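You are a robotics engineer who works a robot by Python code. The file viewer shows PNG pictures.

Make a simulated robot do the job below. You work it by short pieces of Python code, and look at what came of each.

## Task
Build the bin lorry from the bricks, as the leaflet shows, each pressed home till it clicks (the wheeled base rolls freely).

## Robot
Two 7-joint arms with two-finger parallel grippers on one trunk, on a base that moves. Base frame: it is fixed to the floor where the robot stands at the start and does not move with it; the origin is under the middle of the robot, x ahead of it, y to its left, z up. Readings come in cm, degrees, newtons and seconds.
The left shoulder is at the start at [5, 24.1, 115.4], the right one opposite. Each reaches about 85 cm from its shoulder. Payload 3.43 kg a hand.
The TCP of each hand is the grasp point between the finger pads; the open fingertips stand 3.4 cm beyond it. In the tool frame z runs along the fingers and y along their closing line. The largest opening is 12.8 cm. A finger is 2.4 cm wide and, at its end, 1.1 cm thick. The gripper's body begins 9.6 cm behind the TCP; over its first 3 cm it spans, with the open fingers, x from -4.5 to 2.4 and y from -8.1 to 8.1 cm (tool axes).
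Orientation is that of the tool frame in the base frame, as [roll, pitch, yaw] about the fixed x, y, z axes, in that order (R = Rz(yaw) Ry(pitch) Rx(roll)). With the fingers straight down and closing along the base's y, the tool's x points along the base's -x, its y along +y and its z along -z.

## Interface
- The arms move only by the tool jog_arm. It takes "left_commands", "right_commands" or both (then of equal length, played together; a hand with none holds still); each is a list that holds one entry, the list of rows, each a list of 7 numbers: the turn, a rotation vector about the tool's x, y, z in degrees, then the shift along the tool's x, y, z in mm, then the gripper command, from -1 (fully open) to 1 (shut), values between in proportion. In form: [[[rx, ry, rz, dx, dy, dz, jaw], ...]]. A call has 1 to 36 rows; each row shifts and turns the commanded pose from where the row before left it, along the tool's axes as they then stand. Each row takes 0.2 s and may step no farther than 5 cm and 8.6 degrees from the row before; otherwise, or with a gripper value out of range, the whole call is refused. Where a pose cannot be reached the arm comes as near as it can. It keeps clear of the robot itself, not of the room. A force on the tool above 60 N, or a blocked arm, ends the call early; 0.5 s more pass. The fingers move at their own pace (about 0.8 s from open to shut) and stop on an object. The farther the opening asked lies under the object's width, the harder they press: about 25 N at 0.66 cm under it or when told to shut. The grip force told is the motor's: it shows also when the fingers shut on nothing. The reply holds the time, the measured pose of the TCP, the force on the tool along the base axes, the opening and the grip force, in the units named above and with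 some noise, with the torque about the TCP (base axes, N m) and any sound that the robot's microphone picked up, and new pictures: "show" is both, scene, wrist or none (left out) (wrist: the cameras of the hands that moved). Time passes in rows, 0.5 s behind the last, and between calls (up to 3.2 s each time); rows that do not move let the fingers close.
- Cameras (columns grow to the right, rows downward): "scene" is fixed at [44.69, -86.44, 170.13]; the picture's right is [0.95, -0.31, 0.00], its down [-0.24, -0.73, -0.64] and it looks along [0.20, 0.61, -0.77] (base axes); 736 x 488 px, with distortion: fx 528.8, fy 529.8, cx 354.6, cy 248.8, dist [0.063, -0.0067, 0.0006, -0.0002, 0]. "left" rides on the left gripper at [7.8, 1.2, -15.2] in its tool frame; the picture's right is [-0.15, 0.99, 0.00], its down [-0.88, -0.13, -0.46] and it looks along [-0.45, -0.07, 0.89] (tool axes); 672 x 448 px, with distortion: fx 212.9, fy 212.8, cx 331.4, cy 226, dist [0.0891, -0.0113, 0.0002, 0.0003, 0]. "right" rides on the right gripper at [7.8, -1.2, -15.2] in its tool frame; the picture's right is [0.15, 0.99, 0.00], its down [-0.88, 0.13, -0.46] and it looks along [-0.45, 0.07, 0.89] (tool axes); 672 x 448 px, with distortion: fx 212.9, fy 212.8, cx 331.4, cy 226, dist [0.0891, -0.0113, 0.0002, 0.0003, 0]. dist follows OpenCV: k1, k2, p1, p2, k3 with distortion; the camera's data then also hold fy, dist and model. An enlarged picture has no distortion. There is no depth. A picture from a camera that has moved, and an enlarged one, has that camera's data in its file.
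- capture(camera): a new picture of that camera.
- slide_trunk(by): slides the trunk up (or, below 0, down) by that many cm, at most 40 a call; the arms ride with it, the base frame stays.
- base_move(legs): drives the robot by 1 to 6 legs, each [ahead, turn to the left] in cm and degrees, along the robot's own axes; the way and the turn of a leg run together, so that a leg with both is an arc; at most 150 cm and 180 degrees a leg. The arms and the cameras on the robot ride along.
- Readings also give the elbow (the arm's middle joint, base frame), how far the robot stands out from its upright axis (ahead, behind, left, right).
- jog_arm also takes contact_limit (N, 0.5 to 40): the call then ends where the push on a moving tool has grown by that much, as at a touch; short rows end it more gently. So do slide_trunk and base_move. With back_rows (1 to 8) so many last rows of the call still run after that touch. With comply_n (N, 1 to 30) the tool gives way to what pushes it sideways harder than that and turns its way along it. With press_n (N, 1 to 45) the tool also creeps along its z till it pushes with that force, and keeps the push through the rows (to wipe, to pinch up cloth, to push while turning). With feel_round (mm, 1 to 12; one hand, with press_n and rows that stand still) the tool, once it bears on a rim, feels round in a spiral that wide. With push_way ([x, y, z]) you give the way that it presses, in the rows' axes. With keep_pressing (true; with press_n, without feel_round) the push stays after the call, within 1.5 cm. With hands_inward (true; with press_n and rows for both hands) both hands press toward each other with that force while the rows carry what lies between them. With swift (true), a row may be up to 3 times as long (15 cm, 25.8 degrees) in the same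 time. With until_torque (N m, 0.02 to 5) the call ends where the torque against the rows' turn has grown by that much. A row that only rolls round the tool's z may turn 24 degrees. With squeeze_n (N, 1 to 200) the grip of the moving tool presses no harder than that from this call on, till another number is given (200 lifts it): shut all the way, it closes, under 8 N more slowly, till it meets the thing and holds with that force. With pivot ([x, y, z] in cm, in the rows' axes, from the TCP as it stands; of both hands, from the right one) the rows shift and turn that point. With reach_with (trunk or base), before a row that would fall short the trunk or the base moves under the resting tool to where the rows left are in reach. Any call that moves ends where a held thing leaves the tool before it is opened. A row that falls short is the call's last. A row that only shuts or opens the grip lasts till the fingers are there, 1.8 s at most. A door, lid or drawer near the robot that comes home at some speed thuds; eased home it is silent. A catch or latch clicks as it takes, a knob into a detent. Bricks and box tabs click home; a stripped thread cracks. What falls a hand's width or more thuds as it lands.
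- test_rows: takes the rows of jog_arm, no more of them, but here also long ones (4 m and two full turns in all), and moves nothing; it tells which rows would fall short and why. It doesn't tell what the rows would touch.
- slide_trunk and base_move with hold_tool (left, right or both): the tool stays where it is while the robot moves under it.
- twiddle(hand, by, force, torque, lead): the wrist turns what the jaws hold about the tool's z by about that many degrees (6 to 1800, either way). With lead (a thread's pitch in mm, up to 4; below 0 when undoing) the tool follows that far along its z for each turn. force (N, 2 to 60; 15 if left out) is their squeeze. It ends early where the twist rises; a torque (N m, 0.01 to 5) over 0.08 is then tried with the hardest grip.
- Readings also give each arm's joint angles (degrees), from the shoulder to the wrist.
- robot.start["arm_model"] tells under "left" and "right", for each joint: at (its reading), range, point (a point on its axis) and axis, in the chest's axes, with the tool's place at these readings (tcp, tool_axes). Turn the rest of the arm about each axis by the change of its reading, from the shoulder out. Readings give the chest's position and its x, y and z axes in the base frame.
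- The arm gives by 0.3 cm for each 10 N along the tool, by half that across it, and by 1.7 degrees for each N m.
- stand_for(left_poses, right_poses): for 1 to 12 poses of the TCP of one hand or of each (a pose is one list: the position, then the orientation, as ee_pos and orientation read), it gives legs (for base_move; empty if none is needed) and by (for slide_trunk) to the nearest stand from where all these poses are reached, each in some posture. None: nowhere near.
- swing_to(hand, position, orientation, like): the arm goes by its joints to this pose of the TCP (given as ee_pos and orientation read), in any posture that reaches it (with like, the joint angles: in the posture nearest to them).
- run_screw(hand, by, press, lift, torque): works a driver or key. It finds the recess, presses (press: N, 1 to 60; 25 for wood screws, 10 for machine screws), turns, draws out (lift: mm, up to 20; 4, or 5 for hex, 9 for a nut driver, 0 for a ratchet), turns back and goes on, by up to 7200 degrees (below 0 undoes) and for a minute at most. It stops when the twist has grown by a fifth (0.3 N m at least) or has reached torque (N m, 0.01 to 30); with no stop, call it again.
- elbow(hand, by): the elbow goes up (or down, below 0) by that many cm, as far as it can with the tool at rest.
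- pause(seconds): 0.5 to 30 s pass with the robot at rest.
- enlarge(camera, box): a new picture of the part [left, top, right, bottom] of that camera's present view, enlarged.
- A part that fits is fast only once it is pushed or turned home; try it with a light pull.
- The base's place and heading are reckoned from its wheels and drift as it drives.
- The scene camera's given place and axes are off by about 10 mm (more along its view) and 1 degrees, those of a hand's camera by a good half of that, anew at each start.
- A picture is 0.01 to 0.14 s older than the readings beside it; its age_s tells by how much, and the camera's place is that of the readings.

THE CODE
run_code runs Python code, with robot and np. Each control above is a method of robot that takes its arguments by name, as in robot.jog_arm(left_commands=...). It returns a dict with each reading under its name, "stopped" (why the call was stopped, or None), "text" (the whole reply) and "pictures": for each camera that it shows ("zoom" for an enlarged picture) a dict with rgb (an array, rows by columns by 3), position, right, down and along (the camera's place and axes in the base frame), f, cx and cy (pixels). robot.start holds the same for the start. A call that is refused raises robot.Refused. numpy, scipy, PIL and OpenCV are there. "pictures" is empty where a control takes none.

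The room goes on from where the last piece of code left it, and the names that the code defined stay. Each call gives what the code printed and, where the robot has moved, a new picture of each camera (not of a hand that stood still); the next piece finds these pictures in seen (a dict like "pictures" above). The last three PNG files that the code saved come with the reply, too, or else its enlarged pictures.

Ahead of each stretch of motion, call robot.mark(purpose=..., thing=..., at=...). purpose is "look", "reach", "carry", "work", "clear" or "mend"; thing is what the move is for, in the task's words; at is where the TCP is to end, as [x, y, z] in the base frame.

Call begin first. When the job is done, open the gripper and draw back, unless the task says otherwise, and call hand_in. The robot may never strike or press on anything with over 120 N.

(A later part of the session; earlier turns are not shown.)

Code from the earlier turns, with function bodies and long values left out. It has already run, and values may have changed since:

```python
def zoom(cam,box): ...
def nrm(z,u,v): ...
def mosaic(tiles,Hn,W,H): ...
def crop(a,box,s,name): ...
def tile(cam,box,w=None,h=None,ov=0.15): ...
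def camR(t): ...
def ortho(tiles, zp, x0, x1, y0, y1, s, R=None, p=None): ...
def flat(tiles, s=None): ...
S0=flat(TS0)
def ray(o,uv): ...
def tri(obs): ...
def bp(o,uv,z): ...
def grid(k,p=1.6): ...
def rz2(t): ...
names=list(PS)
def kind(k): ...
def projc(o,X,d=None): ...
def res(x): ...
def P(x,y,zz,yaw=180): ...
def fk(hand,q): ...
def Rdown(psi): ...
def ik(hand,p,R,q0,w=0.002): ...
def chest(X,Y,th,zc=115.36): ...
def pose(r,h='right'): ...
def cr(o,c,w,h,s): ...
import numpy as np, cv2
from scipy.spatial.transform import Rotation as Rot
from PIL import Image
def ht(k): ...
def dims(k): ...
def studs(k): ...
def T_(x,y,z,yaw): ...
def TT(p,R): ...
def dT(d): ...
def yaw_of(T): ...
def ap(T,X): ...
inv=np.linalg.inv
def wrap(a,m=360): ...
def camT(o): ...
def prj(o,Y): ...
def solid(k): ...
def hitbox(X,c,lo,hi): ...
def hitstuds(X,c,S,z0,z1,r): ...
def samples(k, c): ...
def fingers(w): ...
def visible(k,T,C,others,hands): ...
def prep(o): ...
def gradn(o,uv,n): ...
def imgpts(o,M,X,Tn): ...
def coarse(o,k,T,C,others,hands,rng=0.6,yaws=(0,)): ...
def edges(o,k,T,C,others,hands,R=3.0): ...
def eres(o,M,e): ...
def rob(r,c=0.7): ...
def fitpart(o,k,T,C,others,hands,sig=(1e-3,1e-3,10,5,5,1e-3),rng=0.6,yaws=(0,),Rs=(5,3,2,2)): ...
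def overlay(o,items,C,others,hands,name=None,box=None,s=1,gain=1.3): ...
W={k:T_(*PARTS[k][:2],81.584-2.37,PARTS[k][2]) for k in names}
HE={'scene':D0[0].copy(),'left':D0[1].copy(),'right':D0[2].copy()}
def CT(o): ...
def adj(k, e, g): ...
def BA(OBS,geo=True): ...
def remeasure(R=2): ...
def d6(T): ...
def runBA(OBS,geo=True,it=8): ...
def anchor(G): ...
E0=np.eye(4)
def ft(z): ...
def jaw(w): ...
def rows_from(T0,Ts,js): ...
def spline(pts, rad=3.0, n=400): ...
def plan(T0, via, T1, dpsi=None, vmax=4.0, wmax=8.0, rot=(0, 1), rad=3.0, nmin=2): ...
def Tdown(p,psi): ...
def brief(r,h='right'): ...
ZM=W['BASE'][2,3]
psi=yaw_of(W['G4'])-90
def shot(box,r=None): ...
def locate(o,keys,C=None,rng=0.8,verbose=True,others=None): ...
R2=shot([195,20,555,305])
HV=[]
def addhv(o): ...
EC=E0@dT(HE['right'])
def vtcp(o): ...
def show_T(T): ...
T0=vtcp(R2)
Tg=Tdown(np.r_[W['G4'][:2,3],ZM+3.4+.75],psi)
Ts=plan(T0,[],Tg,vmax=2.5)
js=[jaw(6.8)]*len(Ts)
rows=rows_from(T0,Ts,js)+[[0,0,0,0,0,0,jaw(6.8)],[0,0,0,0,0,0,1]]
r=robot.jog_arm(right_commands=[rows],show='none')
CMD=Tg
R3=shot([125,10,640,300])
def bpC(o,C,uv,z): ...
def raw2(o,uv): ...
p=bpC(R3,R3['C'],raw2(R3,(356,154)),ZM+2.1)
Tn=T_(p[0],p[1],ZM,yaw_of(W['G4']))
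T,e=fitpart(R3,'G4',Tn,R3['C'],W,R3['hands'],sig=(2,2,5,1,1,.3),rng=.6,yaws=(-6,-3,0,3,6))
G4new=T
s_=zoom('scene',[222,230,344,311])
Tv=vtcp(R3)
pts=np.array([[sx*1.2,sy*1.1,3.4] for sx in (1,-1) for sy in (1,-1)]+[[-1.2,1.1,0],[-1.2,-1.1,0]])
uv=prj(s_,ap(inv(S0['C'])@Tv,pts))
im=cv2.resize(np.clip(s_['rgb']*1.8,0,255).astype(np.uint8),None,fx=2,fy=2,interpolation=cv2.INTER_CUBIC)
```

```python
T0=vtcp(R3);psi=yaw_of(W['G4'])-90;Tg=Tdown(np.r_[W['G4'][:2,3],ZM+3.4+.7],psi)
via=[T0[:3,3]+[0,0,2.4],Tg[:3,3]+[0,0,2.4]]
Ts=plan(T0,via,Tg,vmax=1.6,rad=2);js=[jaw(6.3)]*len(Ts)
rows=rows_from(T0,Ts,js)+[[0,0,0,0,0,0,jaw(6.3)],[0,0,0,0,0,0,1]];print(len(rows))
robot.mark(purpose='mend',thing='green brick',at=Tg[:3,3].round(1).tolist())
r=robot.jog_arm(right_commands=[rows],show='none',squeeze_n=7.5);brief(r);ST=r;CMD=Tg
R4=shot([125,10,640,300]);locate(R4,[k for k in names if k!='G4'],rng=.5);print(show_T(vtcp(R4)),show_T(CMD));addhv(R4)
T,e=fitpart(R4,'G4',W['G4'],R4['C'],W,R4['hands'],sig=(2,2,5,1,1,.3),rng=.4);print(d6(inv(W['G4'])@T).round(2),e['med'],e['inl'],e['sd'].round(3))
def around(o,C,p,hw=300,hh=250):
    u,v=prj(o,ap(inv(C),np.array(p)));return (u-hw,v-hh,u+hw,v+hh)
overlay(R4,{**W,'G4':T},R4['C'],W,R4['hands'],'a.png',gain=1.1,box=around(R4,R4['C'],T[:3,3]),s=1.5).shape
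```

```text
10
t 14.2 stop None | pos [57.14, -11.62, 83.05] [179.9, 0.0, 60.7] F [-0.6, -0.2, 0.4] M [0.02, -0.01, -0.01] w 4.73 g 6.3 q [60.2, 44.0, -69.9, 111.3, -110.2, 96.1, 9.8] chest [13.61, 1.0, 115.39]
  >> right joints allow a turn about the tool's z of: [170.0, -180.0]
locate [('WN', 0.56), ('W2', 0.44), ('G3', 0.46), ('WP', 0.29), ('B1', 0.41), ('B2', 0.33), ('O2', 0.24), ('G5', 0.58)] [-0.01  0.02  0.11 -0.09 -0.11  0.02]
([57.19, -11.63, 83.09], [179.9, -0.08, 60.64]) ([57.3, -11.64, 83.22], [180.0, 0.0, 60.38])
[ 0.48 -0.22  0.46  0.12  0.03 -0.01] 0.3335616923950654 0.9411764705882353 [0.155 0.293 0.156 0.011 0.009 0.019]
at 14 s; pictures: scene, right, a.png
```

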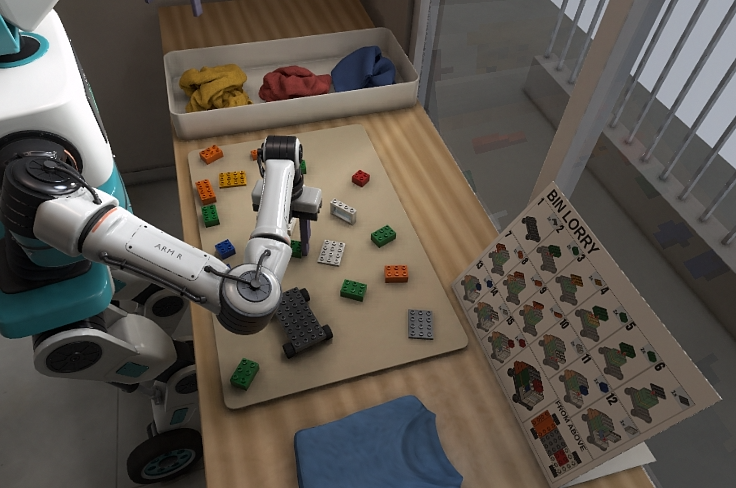

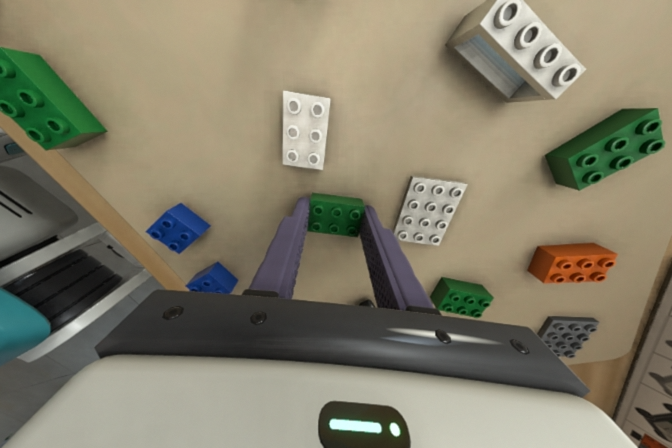

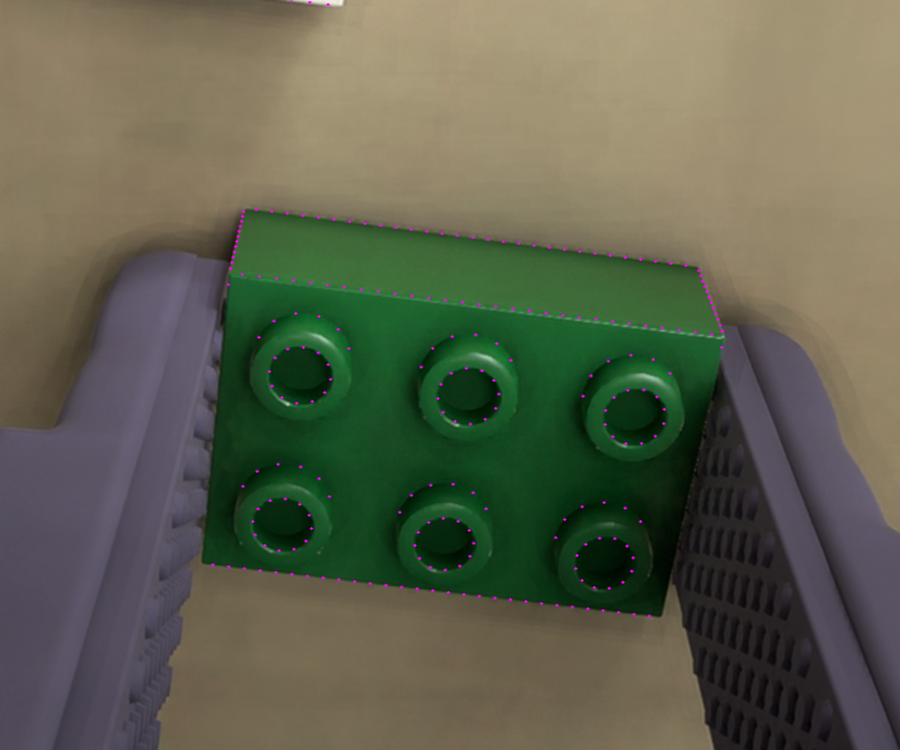

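```python
lib2=r'''
def sync():
    for k,L_ in ON.items(): W[k]=W['BASE']@L_
def survey(box=(130,15,600,300),held=None,H=None,hsig=(2,2,2,.15,.15,.15),lrng=0.5,free=(),fit_lorry=True,verbose=True,o=None,hrng=0.3):
    # joint fit of camera, lorry and held (or loose) parts in one stitched picture of the right hand's camera
    o=shot(box) if o is None else o;C0=CT(o);sync();hands=o['hands']
    lor=['BASE']+[k for k in ON if k not in free and k!=held]
    loose=[k for k in W if k not in lor and k!=held and k not in free]
    if held: W[held]=C0@inv(EC)@H
    h,w=o['rgb'].shape[:2]
    def inview(k):
        Y=ap(inv(C0)@W[k],np.array([0,0,ht(k)]));uv=prj(o,Y);return Y[2]>3 and -150<uv[0]<w+150 and -150<uv[1]<h+150
    loose=[k for k in loose if inview(k)];E={}
    for k in loose:
        T,e=fitpart(o,k,W[k],C0,W,hands,rng=.35,Rs=(4,2.5))
        if T is not None and e['inl']>0.55 and len(e['X'])>40: E[k]=e
    loose=list(E)
    ex=([held] if held else [])+list(free);T0={};L0_=W['BASE'].copy();Lstart=L0_.copy()
    uselor=fit_lorry and inview('BASE')
    if uselor:
        # coarse search of the whole lorry
        prep(o);best=None
        for dy in ((0,) if lrng<.6 else (-4,-2,0,2,4)):
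            U=[];N=[];Lq=L0_@T_(0,0,0,dy)
            for k in lor:
                X,Tn,ty=visible(k,W[k],C0,W,hands)
                if len(X):
                    uv,n,ok=imgpts(o,inv(C0)@Lq@inv(L0_)@W[k],X,Tn);U.append(uv[ok]);N.append(n[ok])
            if not U or sum(len(u) for u in U)<40: uselor=False;break
            U=np.vstack(U);N=np.vstack(N);st=max(1,len(U)//400);U=U[::st];N=N[::st]
            cpt=ap(Lq,np.array([0,0,4.5]));Y=ap(inv(C0),cpt);R=int(lrng*o['f']/Y[2]);g=np.arange(-R,R+.1,1.5);D=np.stack(np.meshgrid(g,g),-1).reshape(-1,2)
            G=gradn(o,U[:,None]+D[None],N);S=(G/(G+4)).mean(0);i=S.argmax()
            if best is None or S[i]>best[0]:
                q=bpC(o,C0,prj(o,Y)+D[i],cpt[2]);Lq=Lq.copy();Lq[:3,3]+=q-cpt;best=(S[i],Lq)
        if uselor: L0_=best[1];W['BASE']=L0_;sync()
    for k in ex:
        T=coarse(o,k,W[k],C0,W,hands,hrng);T0[k]=W[k] if T is None else T;W[k]=T0[k]
    sig=np.r_[[.15]*3,[.1]*3,[.05,.05,3,1,1,.01],np.tile(hsig,len(ex))]
    def poses(z):
        d=z*sig;C=C0@dT(d[:6]);Lp=L0_@dT(d[6:12]);P={k:W[k] for k in loose};P['BASE']=Lp
        for k in lor[1:]: P[k]=Lp@ON[k]
        for i,k in enumerate(ex): P[k]=(C@inv(C0) if k==held else np.eye(4))@T0[k]@dT(d[12+6*i:18+6*i])
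        return C,P
    z=np.zeros(len(sig));C=C0;keys=loose+(lor if uselor else [])+ex
    for it,R in enumerate((6,4,2.5,2,2)):
        for k in keys:
            if it==0 and k in loose: continue
            E[k]=edges(o,k,W[k],C,W,hands,R)
        ks=[k for k in keys if E[k] is not None]
        def fr(z):
            C,P=poses(z);Ci=inv(C);return np.concatenate([eres(o,Ci@P[k],E[k])*(.35 if k in loose else 1) for k in ks]+[np.zeros(0)])
        for j in range(4):
            r_=fr(z);J=np.stack([(fr(z+1e-4*np.eye(len(z))[i])-r_)/1e-4 for i in range(len(z))],1)
            c_=3 if (it==0 and j<2) else .7;wt=1/(1+(r_/c_)**2)/1.5
            A_=J.T@(J*wt[:,None])+np.eye(len(z));z=z-np.linalg.solve(A_,J.T@(wt*r_)+z)
        C,P=poses(z);W.update(P)
    sd=np.sqrt(np.diag(inv(A_)))*sig;o['C']=C;o['E']=E;sync()
    o['q']={k:(len(E[k]['X']),round(float(np.median(np.abs(eres(o,inv(C)@W[k],E[k])/E[k]['w']))),2)) for k in ks}
    if verbose:
        print('fit',o['q']);print(' cam corr',(z*sig)[:6].round(2),'lorry moved',d6(inv(Lstart)@W['BASE']).round(2)[[2,3,4]],'tcp',show_T(vtcp(o)))
        for i,k in enumerate(ex): print(' sd',k,sd[12+6*i:18+6*i].round(3))
    return o
def target(k,loc):
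    # the target pose of part k nearest to its present yaw (parts are symmetric)
    m=360 if k=='SL' else (90 if dims(k)[0]==dims(k)[1] else 180)
    T=W['BASE']@T_(*loc);n=round(wrap(yaw_of(W[k])-yaw_of(T))/m);return T@T_(0,0,0,n*m)
def pic(o,k,name='a.png',hw=380,hh=300,s=1.2,dots=True,gain=1.35):
    return overlay(o,W if dots else {},o['C'],W,o['hands'],name,box=around(o,o['C'],W[k][:3,3],hw,hh),s=s,gain=gain)
'''
open('lib2.py','w').write(lib2);exec(lib2)
ON={}
H=inv(vtcp(R4))@T;print('H',show_T(H));held='G4'
def place_tcp(k,H,loc,psi_want,up):
    m=360 if k=='SL' else (90 if dims(k)[0]==dims(k)[1] else 180)
    cands=[W['BASE']@T_(loc[0],loc[1],loc[2]+up,loc[3]+a)@inv(H) for a in range(0,360,m)]
    return min(cands,key=lambda T:abs(wrap(yaw_of(T)-psi_want)))
loc=(-.8,1.6,3.2,0)
T0=vtcp(R4);Th=place_tcp('G4',H,loc,11.6,1.0);print(show_T(Th))
zc=Th[2,3]+2.0
Ts=plan(T0,[np.r_[T0[:2,3],zc],np.r_[Th[:2,3],zc]],Th,rot=(.12,.9),vmax=3.5)
rows=[[0,0,0,0,0,0,1]]*2+rows_from(T0,Ts,[1]*len(Ts));print(len(rows),robot.test_rows(right_commands=[rows])['text'])
robot.mark(purpose='carry',thing='green brick',at=Th[:3,3].round(1).tolist())
r=robot.jog_arm(right_commands=[rows],show='none',squeeze_n=25);brief(r);ST=r;CMD=Th
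o=survey(held=held,H=H);addhv(o);H=inv(vtcp(o))@W[held];print('H',show_T(H))
print('off',d6(inv(target(held,loc))@W[held]).round(3));pic(o,held).shape
```

```text
H ([0.01, -0.03, 3.98], [-179.44, 0.33, -90.2])
([52.14, -31.36, 87.3], [179.67, -0.56, 11.43])
12 every row is in reach
t 17.1 stop None | pos [52.06, -31.48, 87.4] [179.8, -0.4, 11.7] F [-0.5, 0.7, 0.0] M [-0.02, -0.03, -0.01] w 4.7 g 24.6 q [51.0, 84.8, -58.3, 124.7, -97.2, 85.8, 35.5] chest [13.6, 1.0, 115.39]
  >> right joints allow a turn about the tool's z of: [130.0, -200.0]
fit {'B2': (209, 0.44), 'G5': (70, 0.42), 'G6': (227, 0.17), 'BASE': (520, 0.46), 'G4': (215, 0.45)}
 cam corr [ 0.01 -0.05  0.08  0.01  0.01 -0.02] lorry moved [-0.04 -0.01  0.  ] tcp ([52.37, -31.42, 87.42], [179.75, -0.52, 11.62])
 sd G4 [0.153 0.313 0.164 0.011 0.009 0.019]
H ([0.02, -0.01, 4.01], [179.33, -0.24, -90.52])
off [-1.187  0.481  0.551 -0.106 -0.224  1.094]
at 17 s; pictures: scene, right, a.png
```

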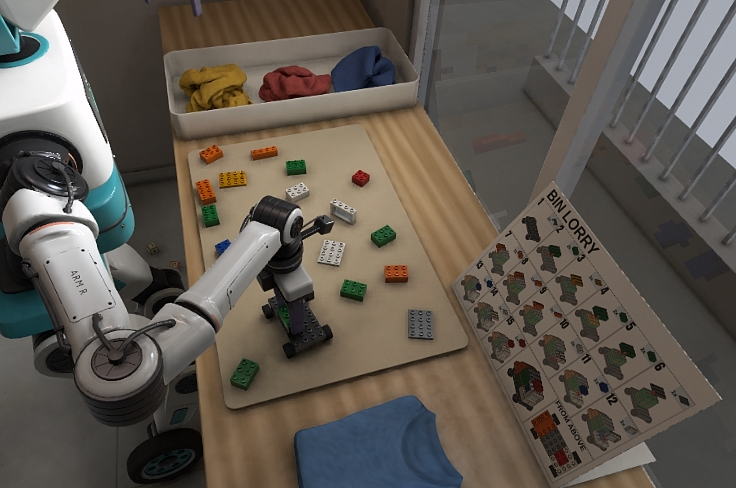

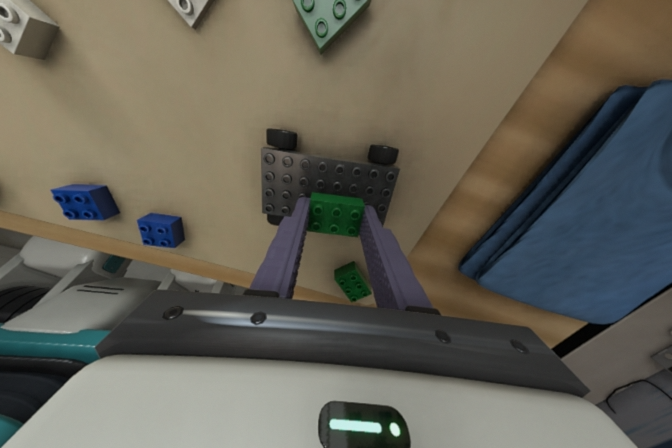

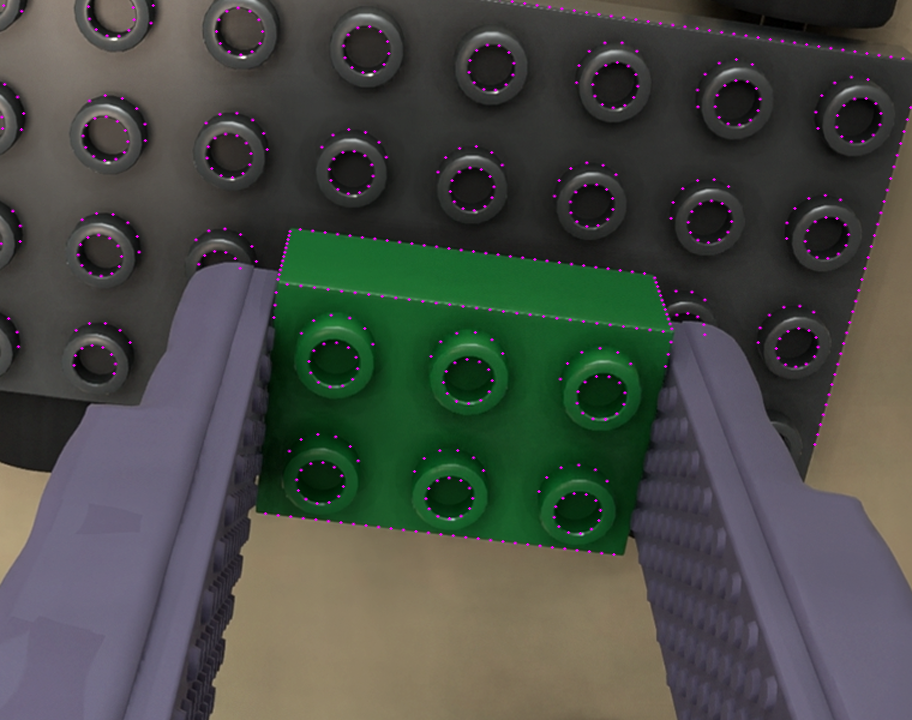

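```python
Tb,e=fitpart(R4,'G4',T_(*T[:2,3],ZM,yaw_of(T)),R4['C'],{},R4['hands'],rng=0);H=inv(vtcp(R4))@Tb;print('H0',show_T(H),e['med'])
HS=(.15,.15,1,.1,.1,.03)
o=survey(o=o,held=held,H=H,hsig=HS);H=inv(vtcp(o))@W[held];print('H',show_T(H))
def off(k,loc): 
    d=d6(inv(target(k,loc))@W[k]);print('off rot',d[:3].round(2),'xyz',d[3:].round(3));return d
off(held,loc)
T0=vtcp(o);T1=target(held,loc)@T_(0,0,.58,0)@inv(H)
Ts=plan(T0,[],T1,nmin=2);rows=rows_from(T0,Ts,[1]*len(Ts));print(rows)
r=robot.jog_arm(right_commands=[rows],show='none');brief(r);ST=r;CMD=T1
o=survey(held=held,H=H,hsig=HS);addhv(o);H=inv(vtcp(o))@W[held];print('H',show_T(H));off(held,loc);pic(o,held).shape
```

```text
H0 ([0.02, -0.02, 3.97], [-179.92, 0.1, -90.33]) 0.46592579320935934
fit {'B2': (209, 0.46), 'G5': (70, 0.4), 'G6': (227, 0.17), 'BASE': (520, 0.46), 'G4': (220, 0.33)}
 cam corr [ 0.   -0.05  0.08  0.01  0.01 -0.02] lorry moved [ 0.  0. -0.] tcp ([52.37, -31.42, 87.42], [179.75, -0.51, 11.62])
 sd G4 [0.105 0.132 0.105 0.006 0.008 0.015]
H ([0.03, -0.02, 3.96], [-179.74, 0.1, -90.33])
off rot [-0.25  0.13  0.36] xyz [-0.095 -0.232  1.137]
[[0.0648, -0.1248, 0.1815, -1.0977, -0.442, 2.7702, 1.0], [0.0652, -0.1246, 0.1815, -1.0931, -0.4354, 2.7731, 1.0]]
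t 17.9 stop None | pos [51.9, -31.36, 86.79] [179.7, -0.4, 11.2] F [-0.4, 0.3, -0.2] M [0.01, -0.01, 0.01] w 4.7 g 24.6 q [50.3, 85.0, -58.8, 125.2, -97.9, 84.8, 36.5] chest [13.61, 1.0, 115.39]
  >> right joints allow a turn about the tool's z of: [130.0, -200.0]
fit {'B2': (208, 0.45), 'G5': (60, 0.36), 'G6': (199, 0.22), 'BASE': (520, 0.46), 'G4': (217, 0.29)}
 cam corr [ 0.06  0.06  0.13  0.12 -0.05 -0.14] lorry moved [0.02 0.   0.  ] tcp ([52.07, -31.32, 86.82], [179.78, -0.48, 11.14])
 sd G4 [0.104 0.132 0.104 0.006 0.008 0.015]
H ([0.03, -0.02, 3.96], [-179.64, 0.1, -90.33])
off rot [-0.11  0.1  -0.14] xyz [0.067 0.047 0.547]
at 18 s; pictures: scene, right, a.png
```

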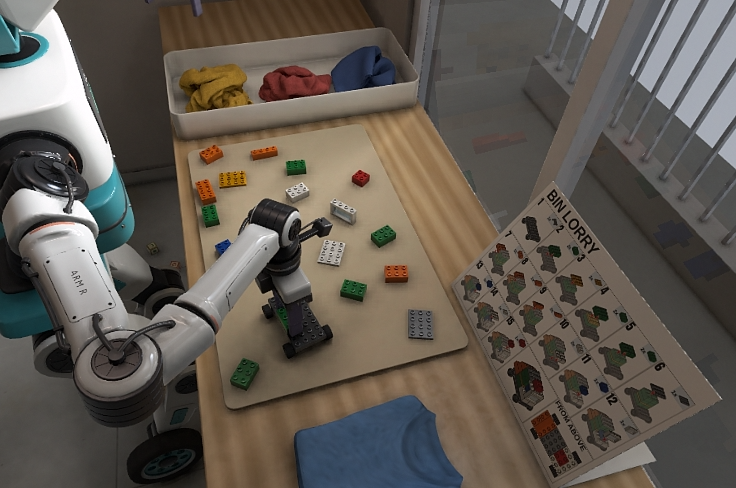

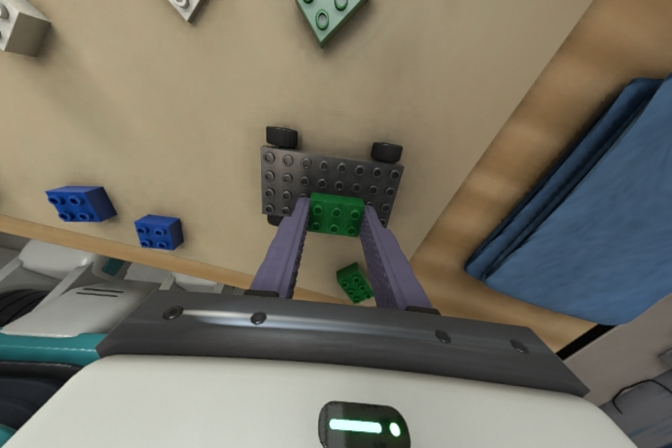

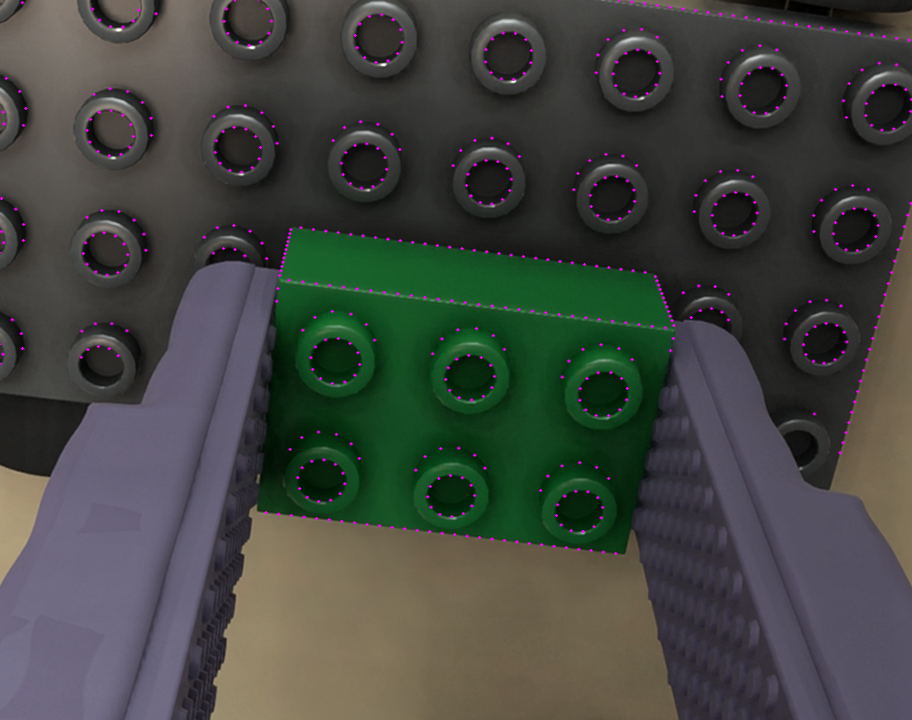

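```python
T0=vtcp(o);Ta=target(held,loc)@T_(0.01,0.01,.5,0)@inv(H);Tb=target(held,loc)@T_(0.01,0.01,.0,0)@inv(H)
Ts=[Ta]+plan(Ta,[],Tb,nmin=5);rows=rows_from(T0,Ts,[1]*len(Ts))
robot.mark(purpose='work',thing='green brick',at=Tb[:3,3].round(1).tolist())
r=robot.jog_arm(right_commands=[rows],show='none',contact_limit=4);brief(r);ST=r
o=survey(held=held,H=H,hsig=HS);addhv(o);H=inv(vtcp(o))@W[held];print('H',show_T(H));off(held,loc);pic(o,held).shape
```

```text
t 19.6 stop stopped in row 6 (right hand): the force on the tool changed by as much as was asked; the commanded pose now lies on the row's line, as far along as the tool got | pos [52.05, -31.36, 86.6] [179.7, -0.4, 11.2] F [0.9, -0.2, 0.5] M [0.01, 0.0, 0.01] w 4.7 g 24.6 q [50.0, 85.0, -58.9, 125.0, -98.2, 84.5, 36.3] chest [13.61, 1.01, 115.39]
  >> right joints allow a turn about the tool's z of: [130.0, -200.0]
  >> stopped in row 6 (right hand): the force on the tool changed by as much as was asked; the commanded pose now lies on the row's line, as far along as the tool got
fit {'B2': (207, 0.45), 'G5': (55, 0.4), 'G6': (182, 0.25), 'BASE': (497, 0.45), 'G4': (219, 0.28)}
 cam corr [ 0.   -0.02  0.14  0.   -0.03  0.  ] lorry moved [-0.08 -0.05  0.01] tcp ([52.12, -31.42, 86.62], [179.76, -0.52, 11.15])
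 sd G4 [0.104 0.132 0.104 0.006 0.008 0.015]
H ([0.02, -0.02, 3.96], [-179.59, 0.1, -90.34])
off rot [-0.1   0.11 -0.04] xyz [-0.     0.007  0.347]
at 20 s; pictures: scene, a.png
```

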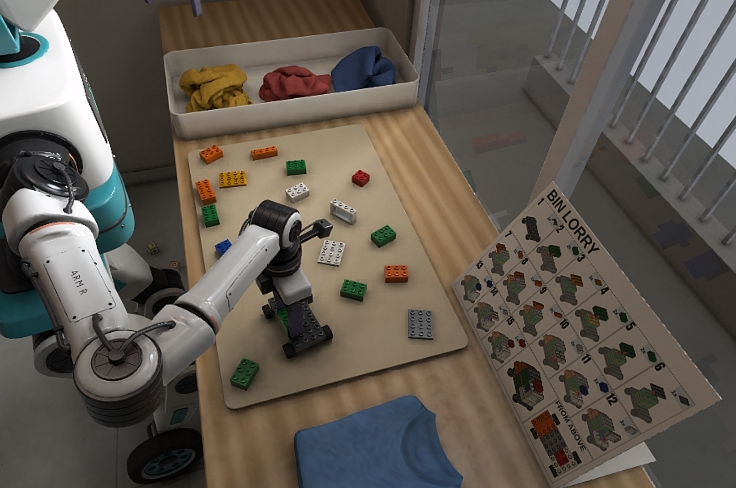

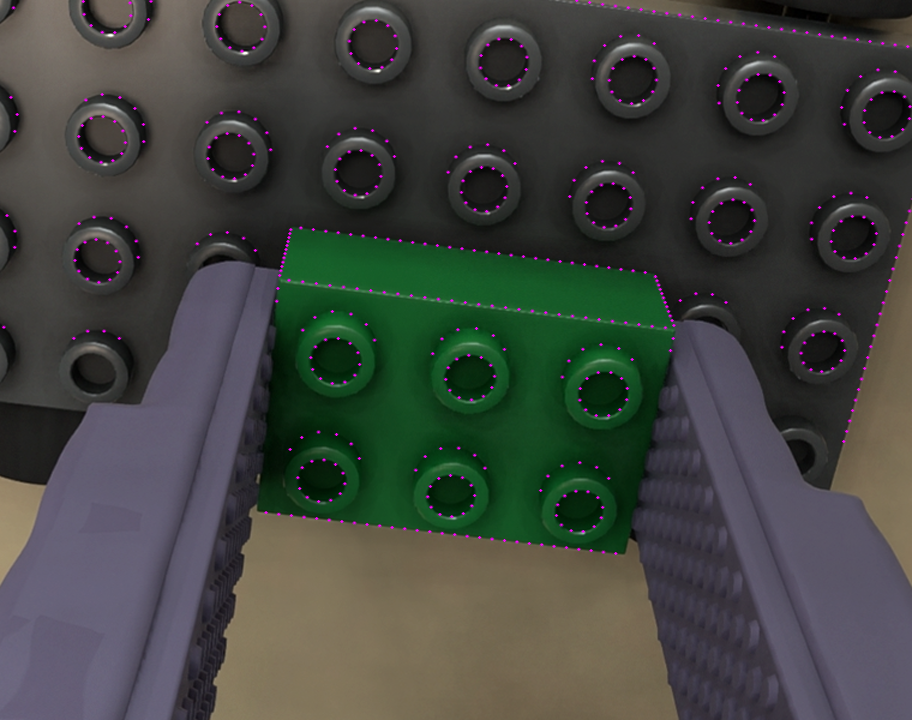

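```python
r=robot.jog_arm(right_commands=[[[0,0,0,0,0,0,1]]*5],show='none',press_n=20);brief(r);ST=r;print(r.get('right_mean force'),[k for k in r if 'sound' in k])
o=survey(held=held,H=H,hsig=(.3,.3,1,.1,.1,.15));H=inv(vtcp(o))@W[held];print('H',show_T(H));off(held,loc);pic(o,held).shape
```

```text
t 20.9 stop None | pos [52.0, -31.52, 86.37] [179.8, -0.5, 11.3] F [-0.7, -1.1, 18.9] M [-0.02, 0.11, 0.04] w 4.7 g 24.0 q [49.4, 84.9, -59.1, 124.5, -98.4, 83.8, 35.8] chest [13.45, 1.08, 115.24]
  >> right joints allow a turn about the tool's z of: [130.0, -200.0]
  >> heard: click
[-1.2, -0.4, 14.01] []
fit {'B2': (206, 0.46), 'G6': (198, 0.28), 'BASE': (505, 0.49), 'G4': (190, 0.23)}
 cam corr [ 0.03 -0.07  0.13 -0.02 -0.05 -0.08] lorry moved [ 0.   -0.01  0.  ] tcp ([52.12, -31.44, 86.29], [179.91, -0.5, 11.17])
 sd G4 [0.175 0.21  0.137 0.008 0.013 0.021]
H ([0.03, -0.02, 3.95], [-179.66, 0.13, -90.32])
off rot [-0.15 -0.07 -0.04] xyz [ 0.003 -0.003  0.028]
at 21 s; pictures: scene, right, a.png
```

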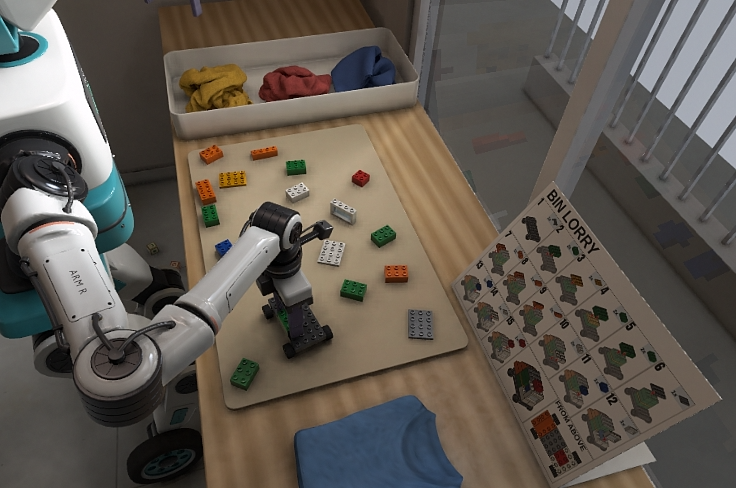

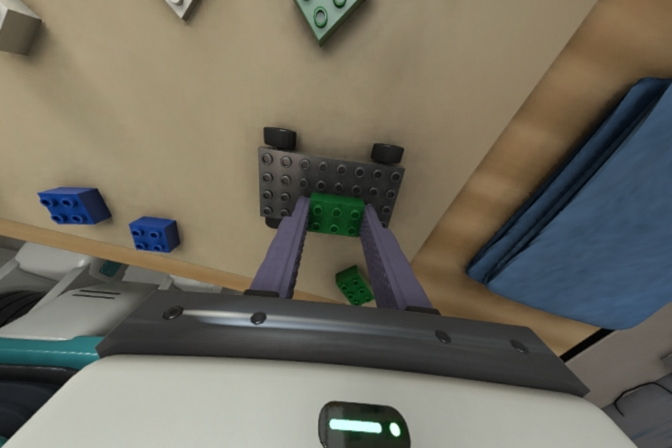

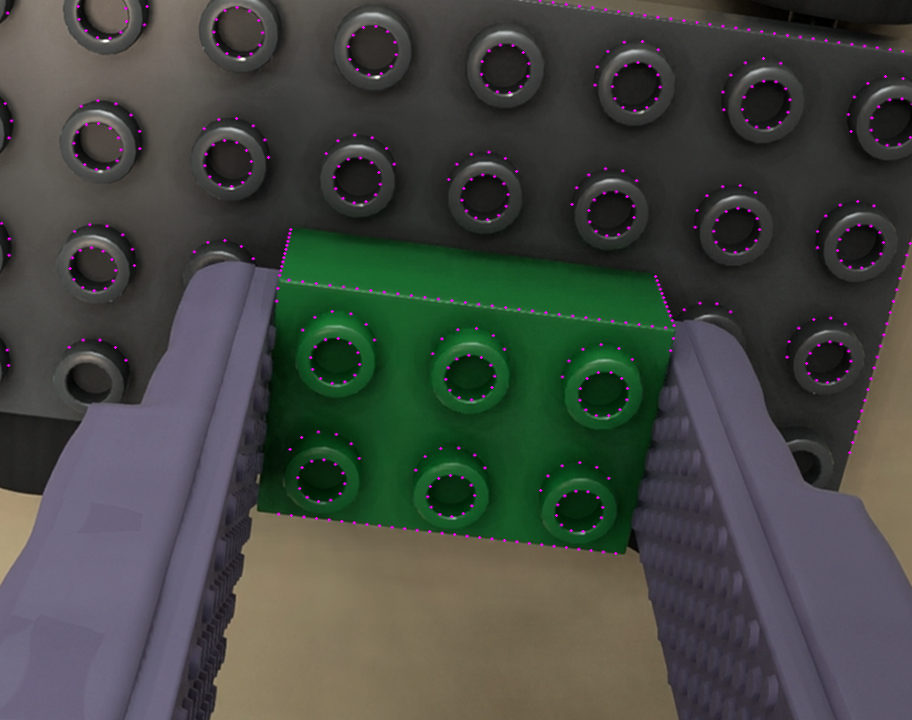

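```python
lib3=r'''
def boxpts(lo,hi,st=.4):
    ax=[np.linspace(a,b,max(2,int((b-a)/st)+1)) for a,b in zip(lo,hi)];P=np.stack(np.meshgrid(*ax,indexing='ij'),-1).reshape(-1,3)
    return P[np.any((np.abs(P-lo)<1e-6)|(np.abs(P-hi)<1e-6),1)]
def handpts(w):
    P=[]
    for s in (1,-1):
        for z0,z1,t in ((2.4,3.4,1.1),(0.2,2.4,1.25),(-9.6,0.2,2.0)):
            y=sorted([s*w/2,s*(w/2+t)]);P.append(boxpts(np.array([-1.2,y[0],z0]),np.array([1.2,y[1],z1]),.4 if z0>0 else .8))
    P.append(boxpts(np.array([-4.5,-8.1,-12.6]),np.array([2.4,8.1,-9.6]),1.5));return np.vstack(P)
def obst(k):
    a,b=dims(k);h=ht(k);B=[(np.array([-a*.8,-b*.8,0]),np.array([a*.8,b*.8,h])),(np.array([-a*.8+.33,-b*.8+.33,0]),np.array([a*.8-.33,b*.8-.33,h+.45]))]
    if k=='BASE': B+=[(np.array([s*4.94-1.5,-4.7,0]),np.array([s*4.94+1.5,4.7,3.0])) for s in (1,-1)]
    return B
def clearance(Ts,ws,held=None,H=None,skip=()):
    out=[]
    for T,w in zip(Ts,ws):
        P=ap(T,handpts(w))
        if held:
            a,b=dims(held);P=np.vstack([P,ap(T@H,boxpts(np.array([-a*.8,-b*.8,0]),np.array([a*.8,b*.8,ht(held)])))])
        best=(99,'')
        for k in W:
            if k==held or k in skip or np.linalg.norm(W[k][:2,3]-T[:2,3])>20: continue
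            Y=ap(inv(W[k]),P)
            for lo,hi in obst(k):
                d=np.linalg.norm(np.maximum(np.maximum(lo-Y,Y-hi),0),axis=1).min()
                if d<best[0]: best=(round(float(d),2),k)
        out.append(best)
    return out
def topnear(p,q,r=7.5,skip=()):
    z=ZM
    for k in W:
        if k in skip: continue
        c=W[k][:2,3];e=q[:2]-p[:2];t=np.clip((c-p[:2])@e/max(e@e,1e-6),0,1)
        if np.linalg.norm(c-p[:2]-t*e)<r+dims(k)[0]*.8: z=max(z,W[k][2,3]+ht(k)+.45)
    return z
def run(rows,**kw):
    global ST
    assert len(rows)<=36,len(rows)
    ST=robot.jog_arm(right_commands=[rows],show='none',**kw);brief(ST);return ST
def reachable(rows):
    t=robot.test_rows(right_commands=[rows])['text']
    if 'every row is in reach' not in t: print('!!',t);return False
    return True
NAME={'G':'green brick','O':'orange brick','W':'white brick','B':'blue brick','YP':'yellow plate','GP':'grey plate','WP':'white plate','WN':'window','SL':'orange slope','RD':'red brick'}
def nm(k): return NAME.get(k,NAME.get(k[0]))
def gwidth(k,psi):
    a,b=dims(k);return (a if abs(wrap(psi-yaw_of(W[k]),180))>45 else b)*1.6-.06
def graspT(k,psi,tip,dx=0):
    psi=psi-wrap(psi-yaw_of(W[k]),90);return Tdown(np.r_[W[k][:2,3],ZM+3.4+tip],psi)@T_(dx,0,0,0)
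def goto_pre(k,psi,dpsi=None,margin=1.5,wrel=None,dx=0,lift=None,go=True,rot=None):
    # let go (wrel), draw back and travel to just above part k
    global o
    T0=vtcp(o);wo=gwidth(k,psi)+margin;T1=graspT(k,psi,ht(k)+.45+1.2,dx);p,q=T0[:3,3],T1[:3,3]
    zc=max(topnear(p,q)+3.4+2.2,p[2]+(lift or 3.0))
    zq=max(q[2]+1.5,min(zc,topnear(q+(p-q)*.55,q)+3.4+2.2))
    via=[np.r_[p[:2],zc+.8],np.r_[(p[:2]*.55+q[:2]*.45),zc],np.r_[q[:2],zq]]
    Lp=spline([p,*via,q],2.5)[1][-1];up=zc-2.2-p[2]+.5
    Ts=plan(T0,via,T1,dpsi=dpsi,rot=rot or (min(.4,max(up,1)/Lp),.96),rad=2.5)
    w0=wrel or ST['right_gripper_width'];ws=[w0 if T[2,3]<zc-1.5 and i<len(Ts)/2.5 else wo for i,T in enumerate(Ts)]
    cl=clearance(Ts,ws);print('clear',cl)
    rows=([[0,0,0,0,0,0,jaw(wrel)]] if wrel else [])+rows_from(T0,Ts,[jaw(w) for w in ws])
    if not reachable(rows) or not go: return rows
    assert min(c[0] for c in cl)>0.08
    robot.mark(purpose='reach',thing=nm(k),at=q.round(1).tolist());run(rows)
    o=survey(free=(k,),hsig=(.01,.01,3,.5,.5,.001),hrng=.6,lrng=.5,verbose=True);addhv(o);print('part',show_T(W[k]))
def grasp(k,psi,tip,margin=1.5,dx=0,sq=7.5):
    global o,H,held
    T0=vtcp(o);T1=graspT(k,psi,tip,dx);wo=gwidth(k,psi)+margin
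    Ta=T1.copy();Ta[2,3]=T0[2,3]-.7
    Ts=[Ta]+plan(Ta,[],T1,vmax=1.2);cl=clearance(Ts,[wo]*len(Ts));print('clear',cl);assert min(c[0] for c in cl)>0.08
    robot.mark(purpose='reach',thing=nm(k),at=T1[:3,3].round(1).tolist())
    run(rows_from(T0,Ts,[jaw(wo)]*len(Ts))+[[0,0,0,0,0,0,jaw(wo)],[0,0,0,0,0,0,1]],squeeze_n=sq)
    o=survey(free=(k,),hsig=(.01,.01,3,.5,.5,.001),lrng=.3);addhv(o);H=inv(vtcp(o))@W[k];held=k;print('H',show_T(H),'tip',round(vtcp(o)[2,3]-3.4-ZM,2))
    assert abs(ST['right_gripper_width']-gwidth(k,psi))<.35 and o['q'].get(k,(0,9))[1]<.8,'grip not as planned'
def carry(k,loc,psi,dpsi=None,up=0.9,go=True,side=(0,0),sq=25,rot=None):
    global o,H
    T0=vtcp(o);T1=place_tcp(k,H,(loc[0]+side[0],loc[1]+side[1],loc[2],loc[3]),psi,up);p,q=T0[:3,3],T1[:3,3];low=H[2,3]
    zc=max(topnear(p,q,skip=(k,))+low+1.6,q[2]+1.5)
    zp=max(p[2]+3,min(zc,topnear(p,p+(q-p)*.5,skip=(k,))+low+2.2))
    via=[np.r_[p[:2],zp],np.r_[p[:2]*.45+q[:2]*.55,zc],np.r_[q[:2],zc+.3]]
    Lp=spline([p,*via,q],2.5)[1][-1]
    Ts=plan(T0,via,T1,dpsi=dpsi,rot=rot or (min(.3,2.5/Lp),1-(zc-q[2]+.5)/Lp),rad=2.5,vmax=3.8)
    cl=clearance(Ts,[ST['right_gripper_width']]*len(Ts),k,H);print('clear',cl)
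    rows=rows_from(T0,Ts,[1]*len(Ts))
    if not reachable(rows) or not go: return rows
    robot.mark(purpose='carry',thing=nm(k),at=q.round(1).tolist());run(rows,squeeze_n=sq)
    look(k,loc)
def look(k,loc,hsig=None):
    global o,H
    o=survey(held=k,H=H,hsig=hsig or HS);addhv(o);H=inv(vtcp(o))@W[k];print('H',show_T(H));return off(k,loc)
def align(k,loc,up,gain=.85,side=(0,0)):
    T0=vtcp(o);Tt=target(k,loc);d=d6(inv(Tt)@W[k]);R2=Tt[:3,:3].T@W['BASE'][:3,:3];sd_=R2[:2,:2]@np.array(side,float)
    xy=sd_+(d[3:5]-sd_)*(1-gain);return T0,Tt@T_(*xy,up,0)@inv(H),Tt@T_(*xy,0,0)@inv(H)
def seat(k,loc,up=.62):
    T0,Ta,Tb=align(k,loc,up)
    Ts=[Ta,Ta@T_(0,0,.04,0)]+plan(Ta@T_(0,0,.04,0),[],Tb,nmin=4)
    robot.mark(purpose='work',thing=nm(k),at=Tb[:3,3].round(1).tolist());run(rows_from(T0,Ts,[1]*len(Ts)),contact_limit=4)
    return look(k,loc)
def press(k,loc,n=20,rows=5):
    run([[0,0,0,0,0,0,1]]*rows,press_n=n);ck='click' in ST['text']
    d=look(k,loc,(.3,.3,1,.1,.1,.15))
    if ck and d[5]<.12: fix(k,loc)
    else: print('NOT HOME?')
    return ck
def fix(k,loc):
    global held
    ON[k]=inv(W['BASE'])@target(k,loc);sync();held=None;print(k,'is home')
def put(k,loc,n=20):
    d=seat(k,loc)
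    if np.hypot(d[3],d[4])<.07 and d[5]<.43: return press(k,loc,n)
    print('not seated');return False
'''
open('lib3.py','w').write(lib3);exec(lib3)
fix('G4',loc)
goto_pre('G5',55.8,wrel=6.3);pic(o,'G5').shape
```

```text
G4 is home
clear [(0.94, 'G4'), (2.85, 'G4'), (3.2, 'G4'), (4.22, 'BASE'), (5.12, 'BASE'), (4.85, 'G5'), (2.54, 'G5'), (1.59, 'G5')]
t 23.4 stop None | pos [66.13, -26.1, 85.21] [-179.8, 0.5, 55.7] F [1.0, 1.3, 0.3] M [0.01, -0.01, 0.0] w 6.28 g 0.1 q [60.1, 55.1, -60.1, 92.5, -106.5, 95.6, -15.3] chest [13.51, 1.0, 115.32]
  >> right joints allow a turn about the tool's z of: [190.0, -150.0]
fit {'WP': (366, 0.51), 'O2': (285, 0.61), 'GP': (382, 0.26), 'BASE': (109, 0.21), 'G5': (256, 0.29)}
 cam corr [ 0.09  0.04  0.19 -0.03 -0.05 -0.06] lorry moved [-0.1   0.2  -0.05] tcp ([66.27, -26.06, 85.16], [-179.92, 0.31, 55.6])
 sd G5 [0.01  0.01  0.094 0.005 0.005 0.001]
part ([66.51, -26.11, 79.12], [0.0, -0.0, 145.8])
at 23 s; pictures: scene, right, a.png
```

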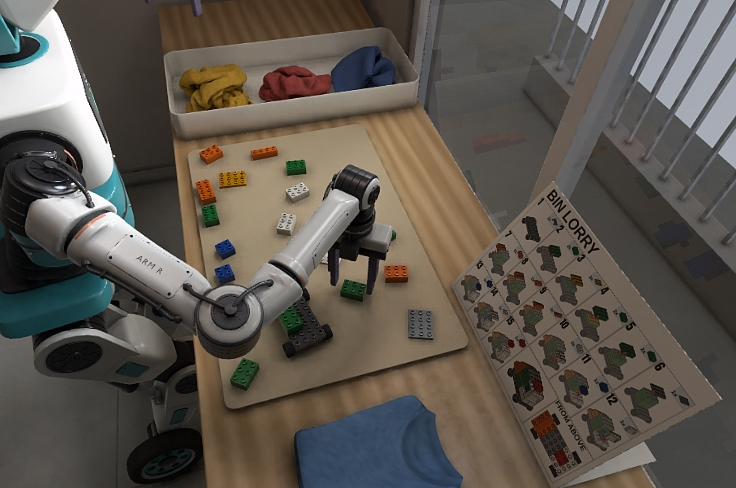

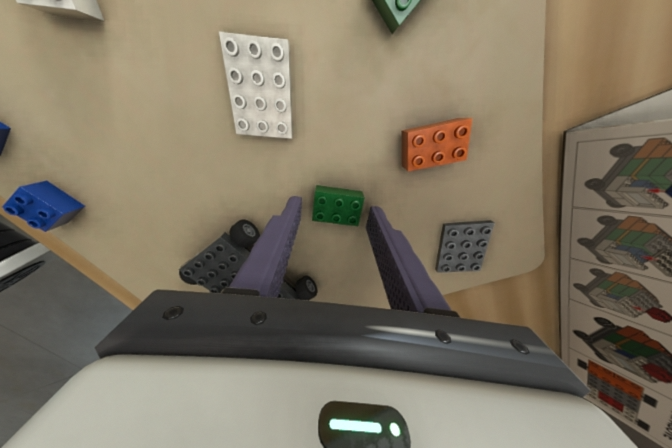

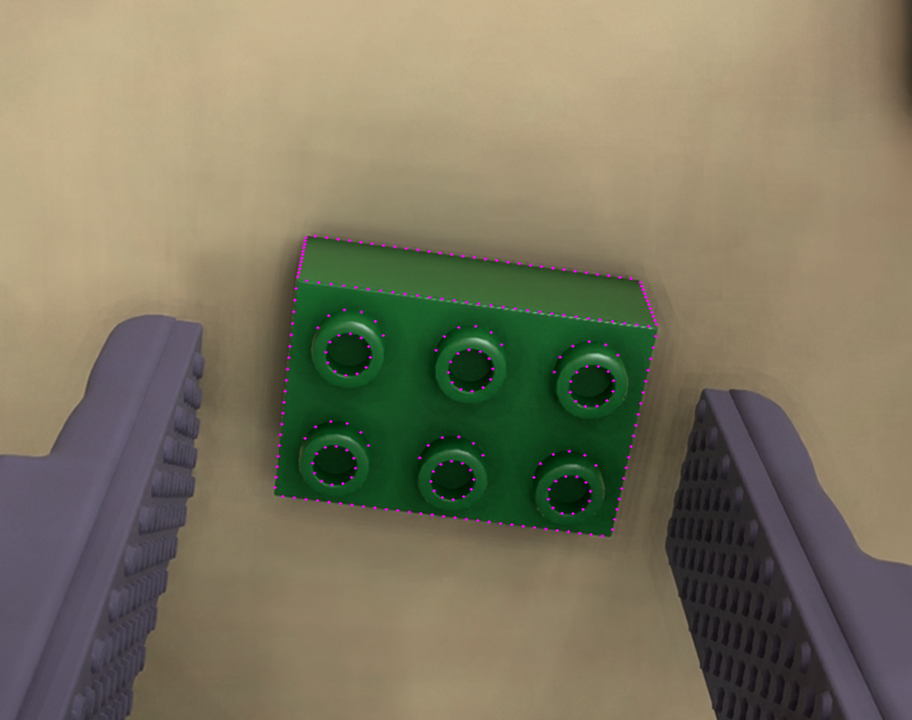

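```python
grasp('G5',55.8,.8)
loc=(-.8,-1.6,3.2,0)
carry('G5',loc,11.6,side=(0,-.25));pic(o,'G5').shape
```

```text
clear [(0.72, 'G5'), (0.72, 'G5'), (0.72, 'G5')]
t 25.7 stop None | pos [66.53, -26.42, 83.15] [-179.7, 0.1, 56.1] F [-0.3, -0.4, 1.0] M [0.01, -0.01, -0.03] w 4.68 g 5.3 q [58.5, 54.5, -60.7, 90.5, -107.4, 92.9, -17.2] chest [13.51, 1.0, 115.32]
  >> right joints allow a turn about the tool's z of: [190.0, -150.0]
fit {'WP': (380, 0.52), 'O2': (280, 0.67), 'GP': (392, 0.25), 'BASE': (123, 0.19), 'G5': (222, 0.46)}
 cam corr [ 0.03  0.1   0.08 -0.   -0.02 -0.03] lorry moved [ 0.16  0.   -0.02] tcp ([66.68, -26.25, 83.25], [-179.76, -0.14, 56.07])
 sd G5 [0.01  0.01  0.099 0.006 0.005 0.001]
H ([0.06, -0.02, 4.13], [-179.86, -0.24, -90.35]) tip 0.73
clear [(3.82, 'O2'), (4.88, 'O2'), (6.73, 'BASE'), (5.5, 'BASE'), (4.54, 'BASE'), (3.71, 'BASE'), (2.6, 'G4'), (0.26, 'G4'), (0.25, 'G4')]
t 27.9 stop None | pos [55.52, -30.3, 87.35] [179.9, -0.2, 11.1] F [0.4, -0.3, -0.6] M [-0.02, 0.01, -0.01] w 4.67 g 24.0 q [49.8, 77.2, -54.0, 118.3, -99.1, 90.6, 35.2] chest [13.51, 1.0, 115.32]
  >> right joints allow a turn about the tool's z of: [130.0, -200.0]
fit {'WP': (204, 0.54), 'B2': (204, 0.5), 'G6': (83, 0.22), 'BASE': (161, 0.31), 'G4': (164, 0.35), 'G5': (215, 0.38)}
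 cam corr [ 0.03  0.03  0.1  -0.05 -0.01 -0.12] lorry moved [-0.05  0.    0.02] tcp ([55.55, -30.36, 87.28], [-179.98, -0.42, 11.06])
 sd G5 [0.113 0.133 0.116 0.006 0.008 0.016]
H ([0.07, -0.02, 4.12], [-179.72, -0.25, -90.37])
off rot [-0.14  0.2  -0.11] xyz [ 0.167 -0.353  0.857]
at 28 s; pictures: scene, right, a.png
```

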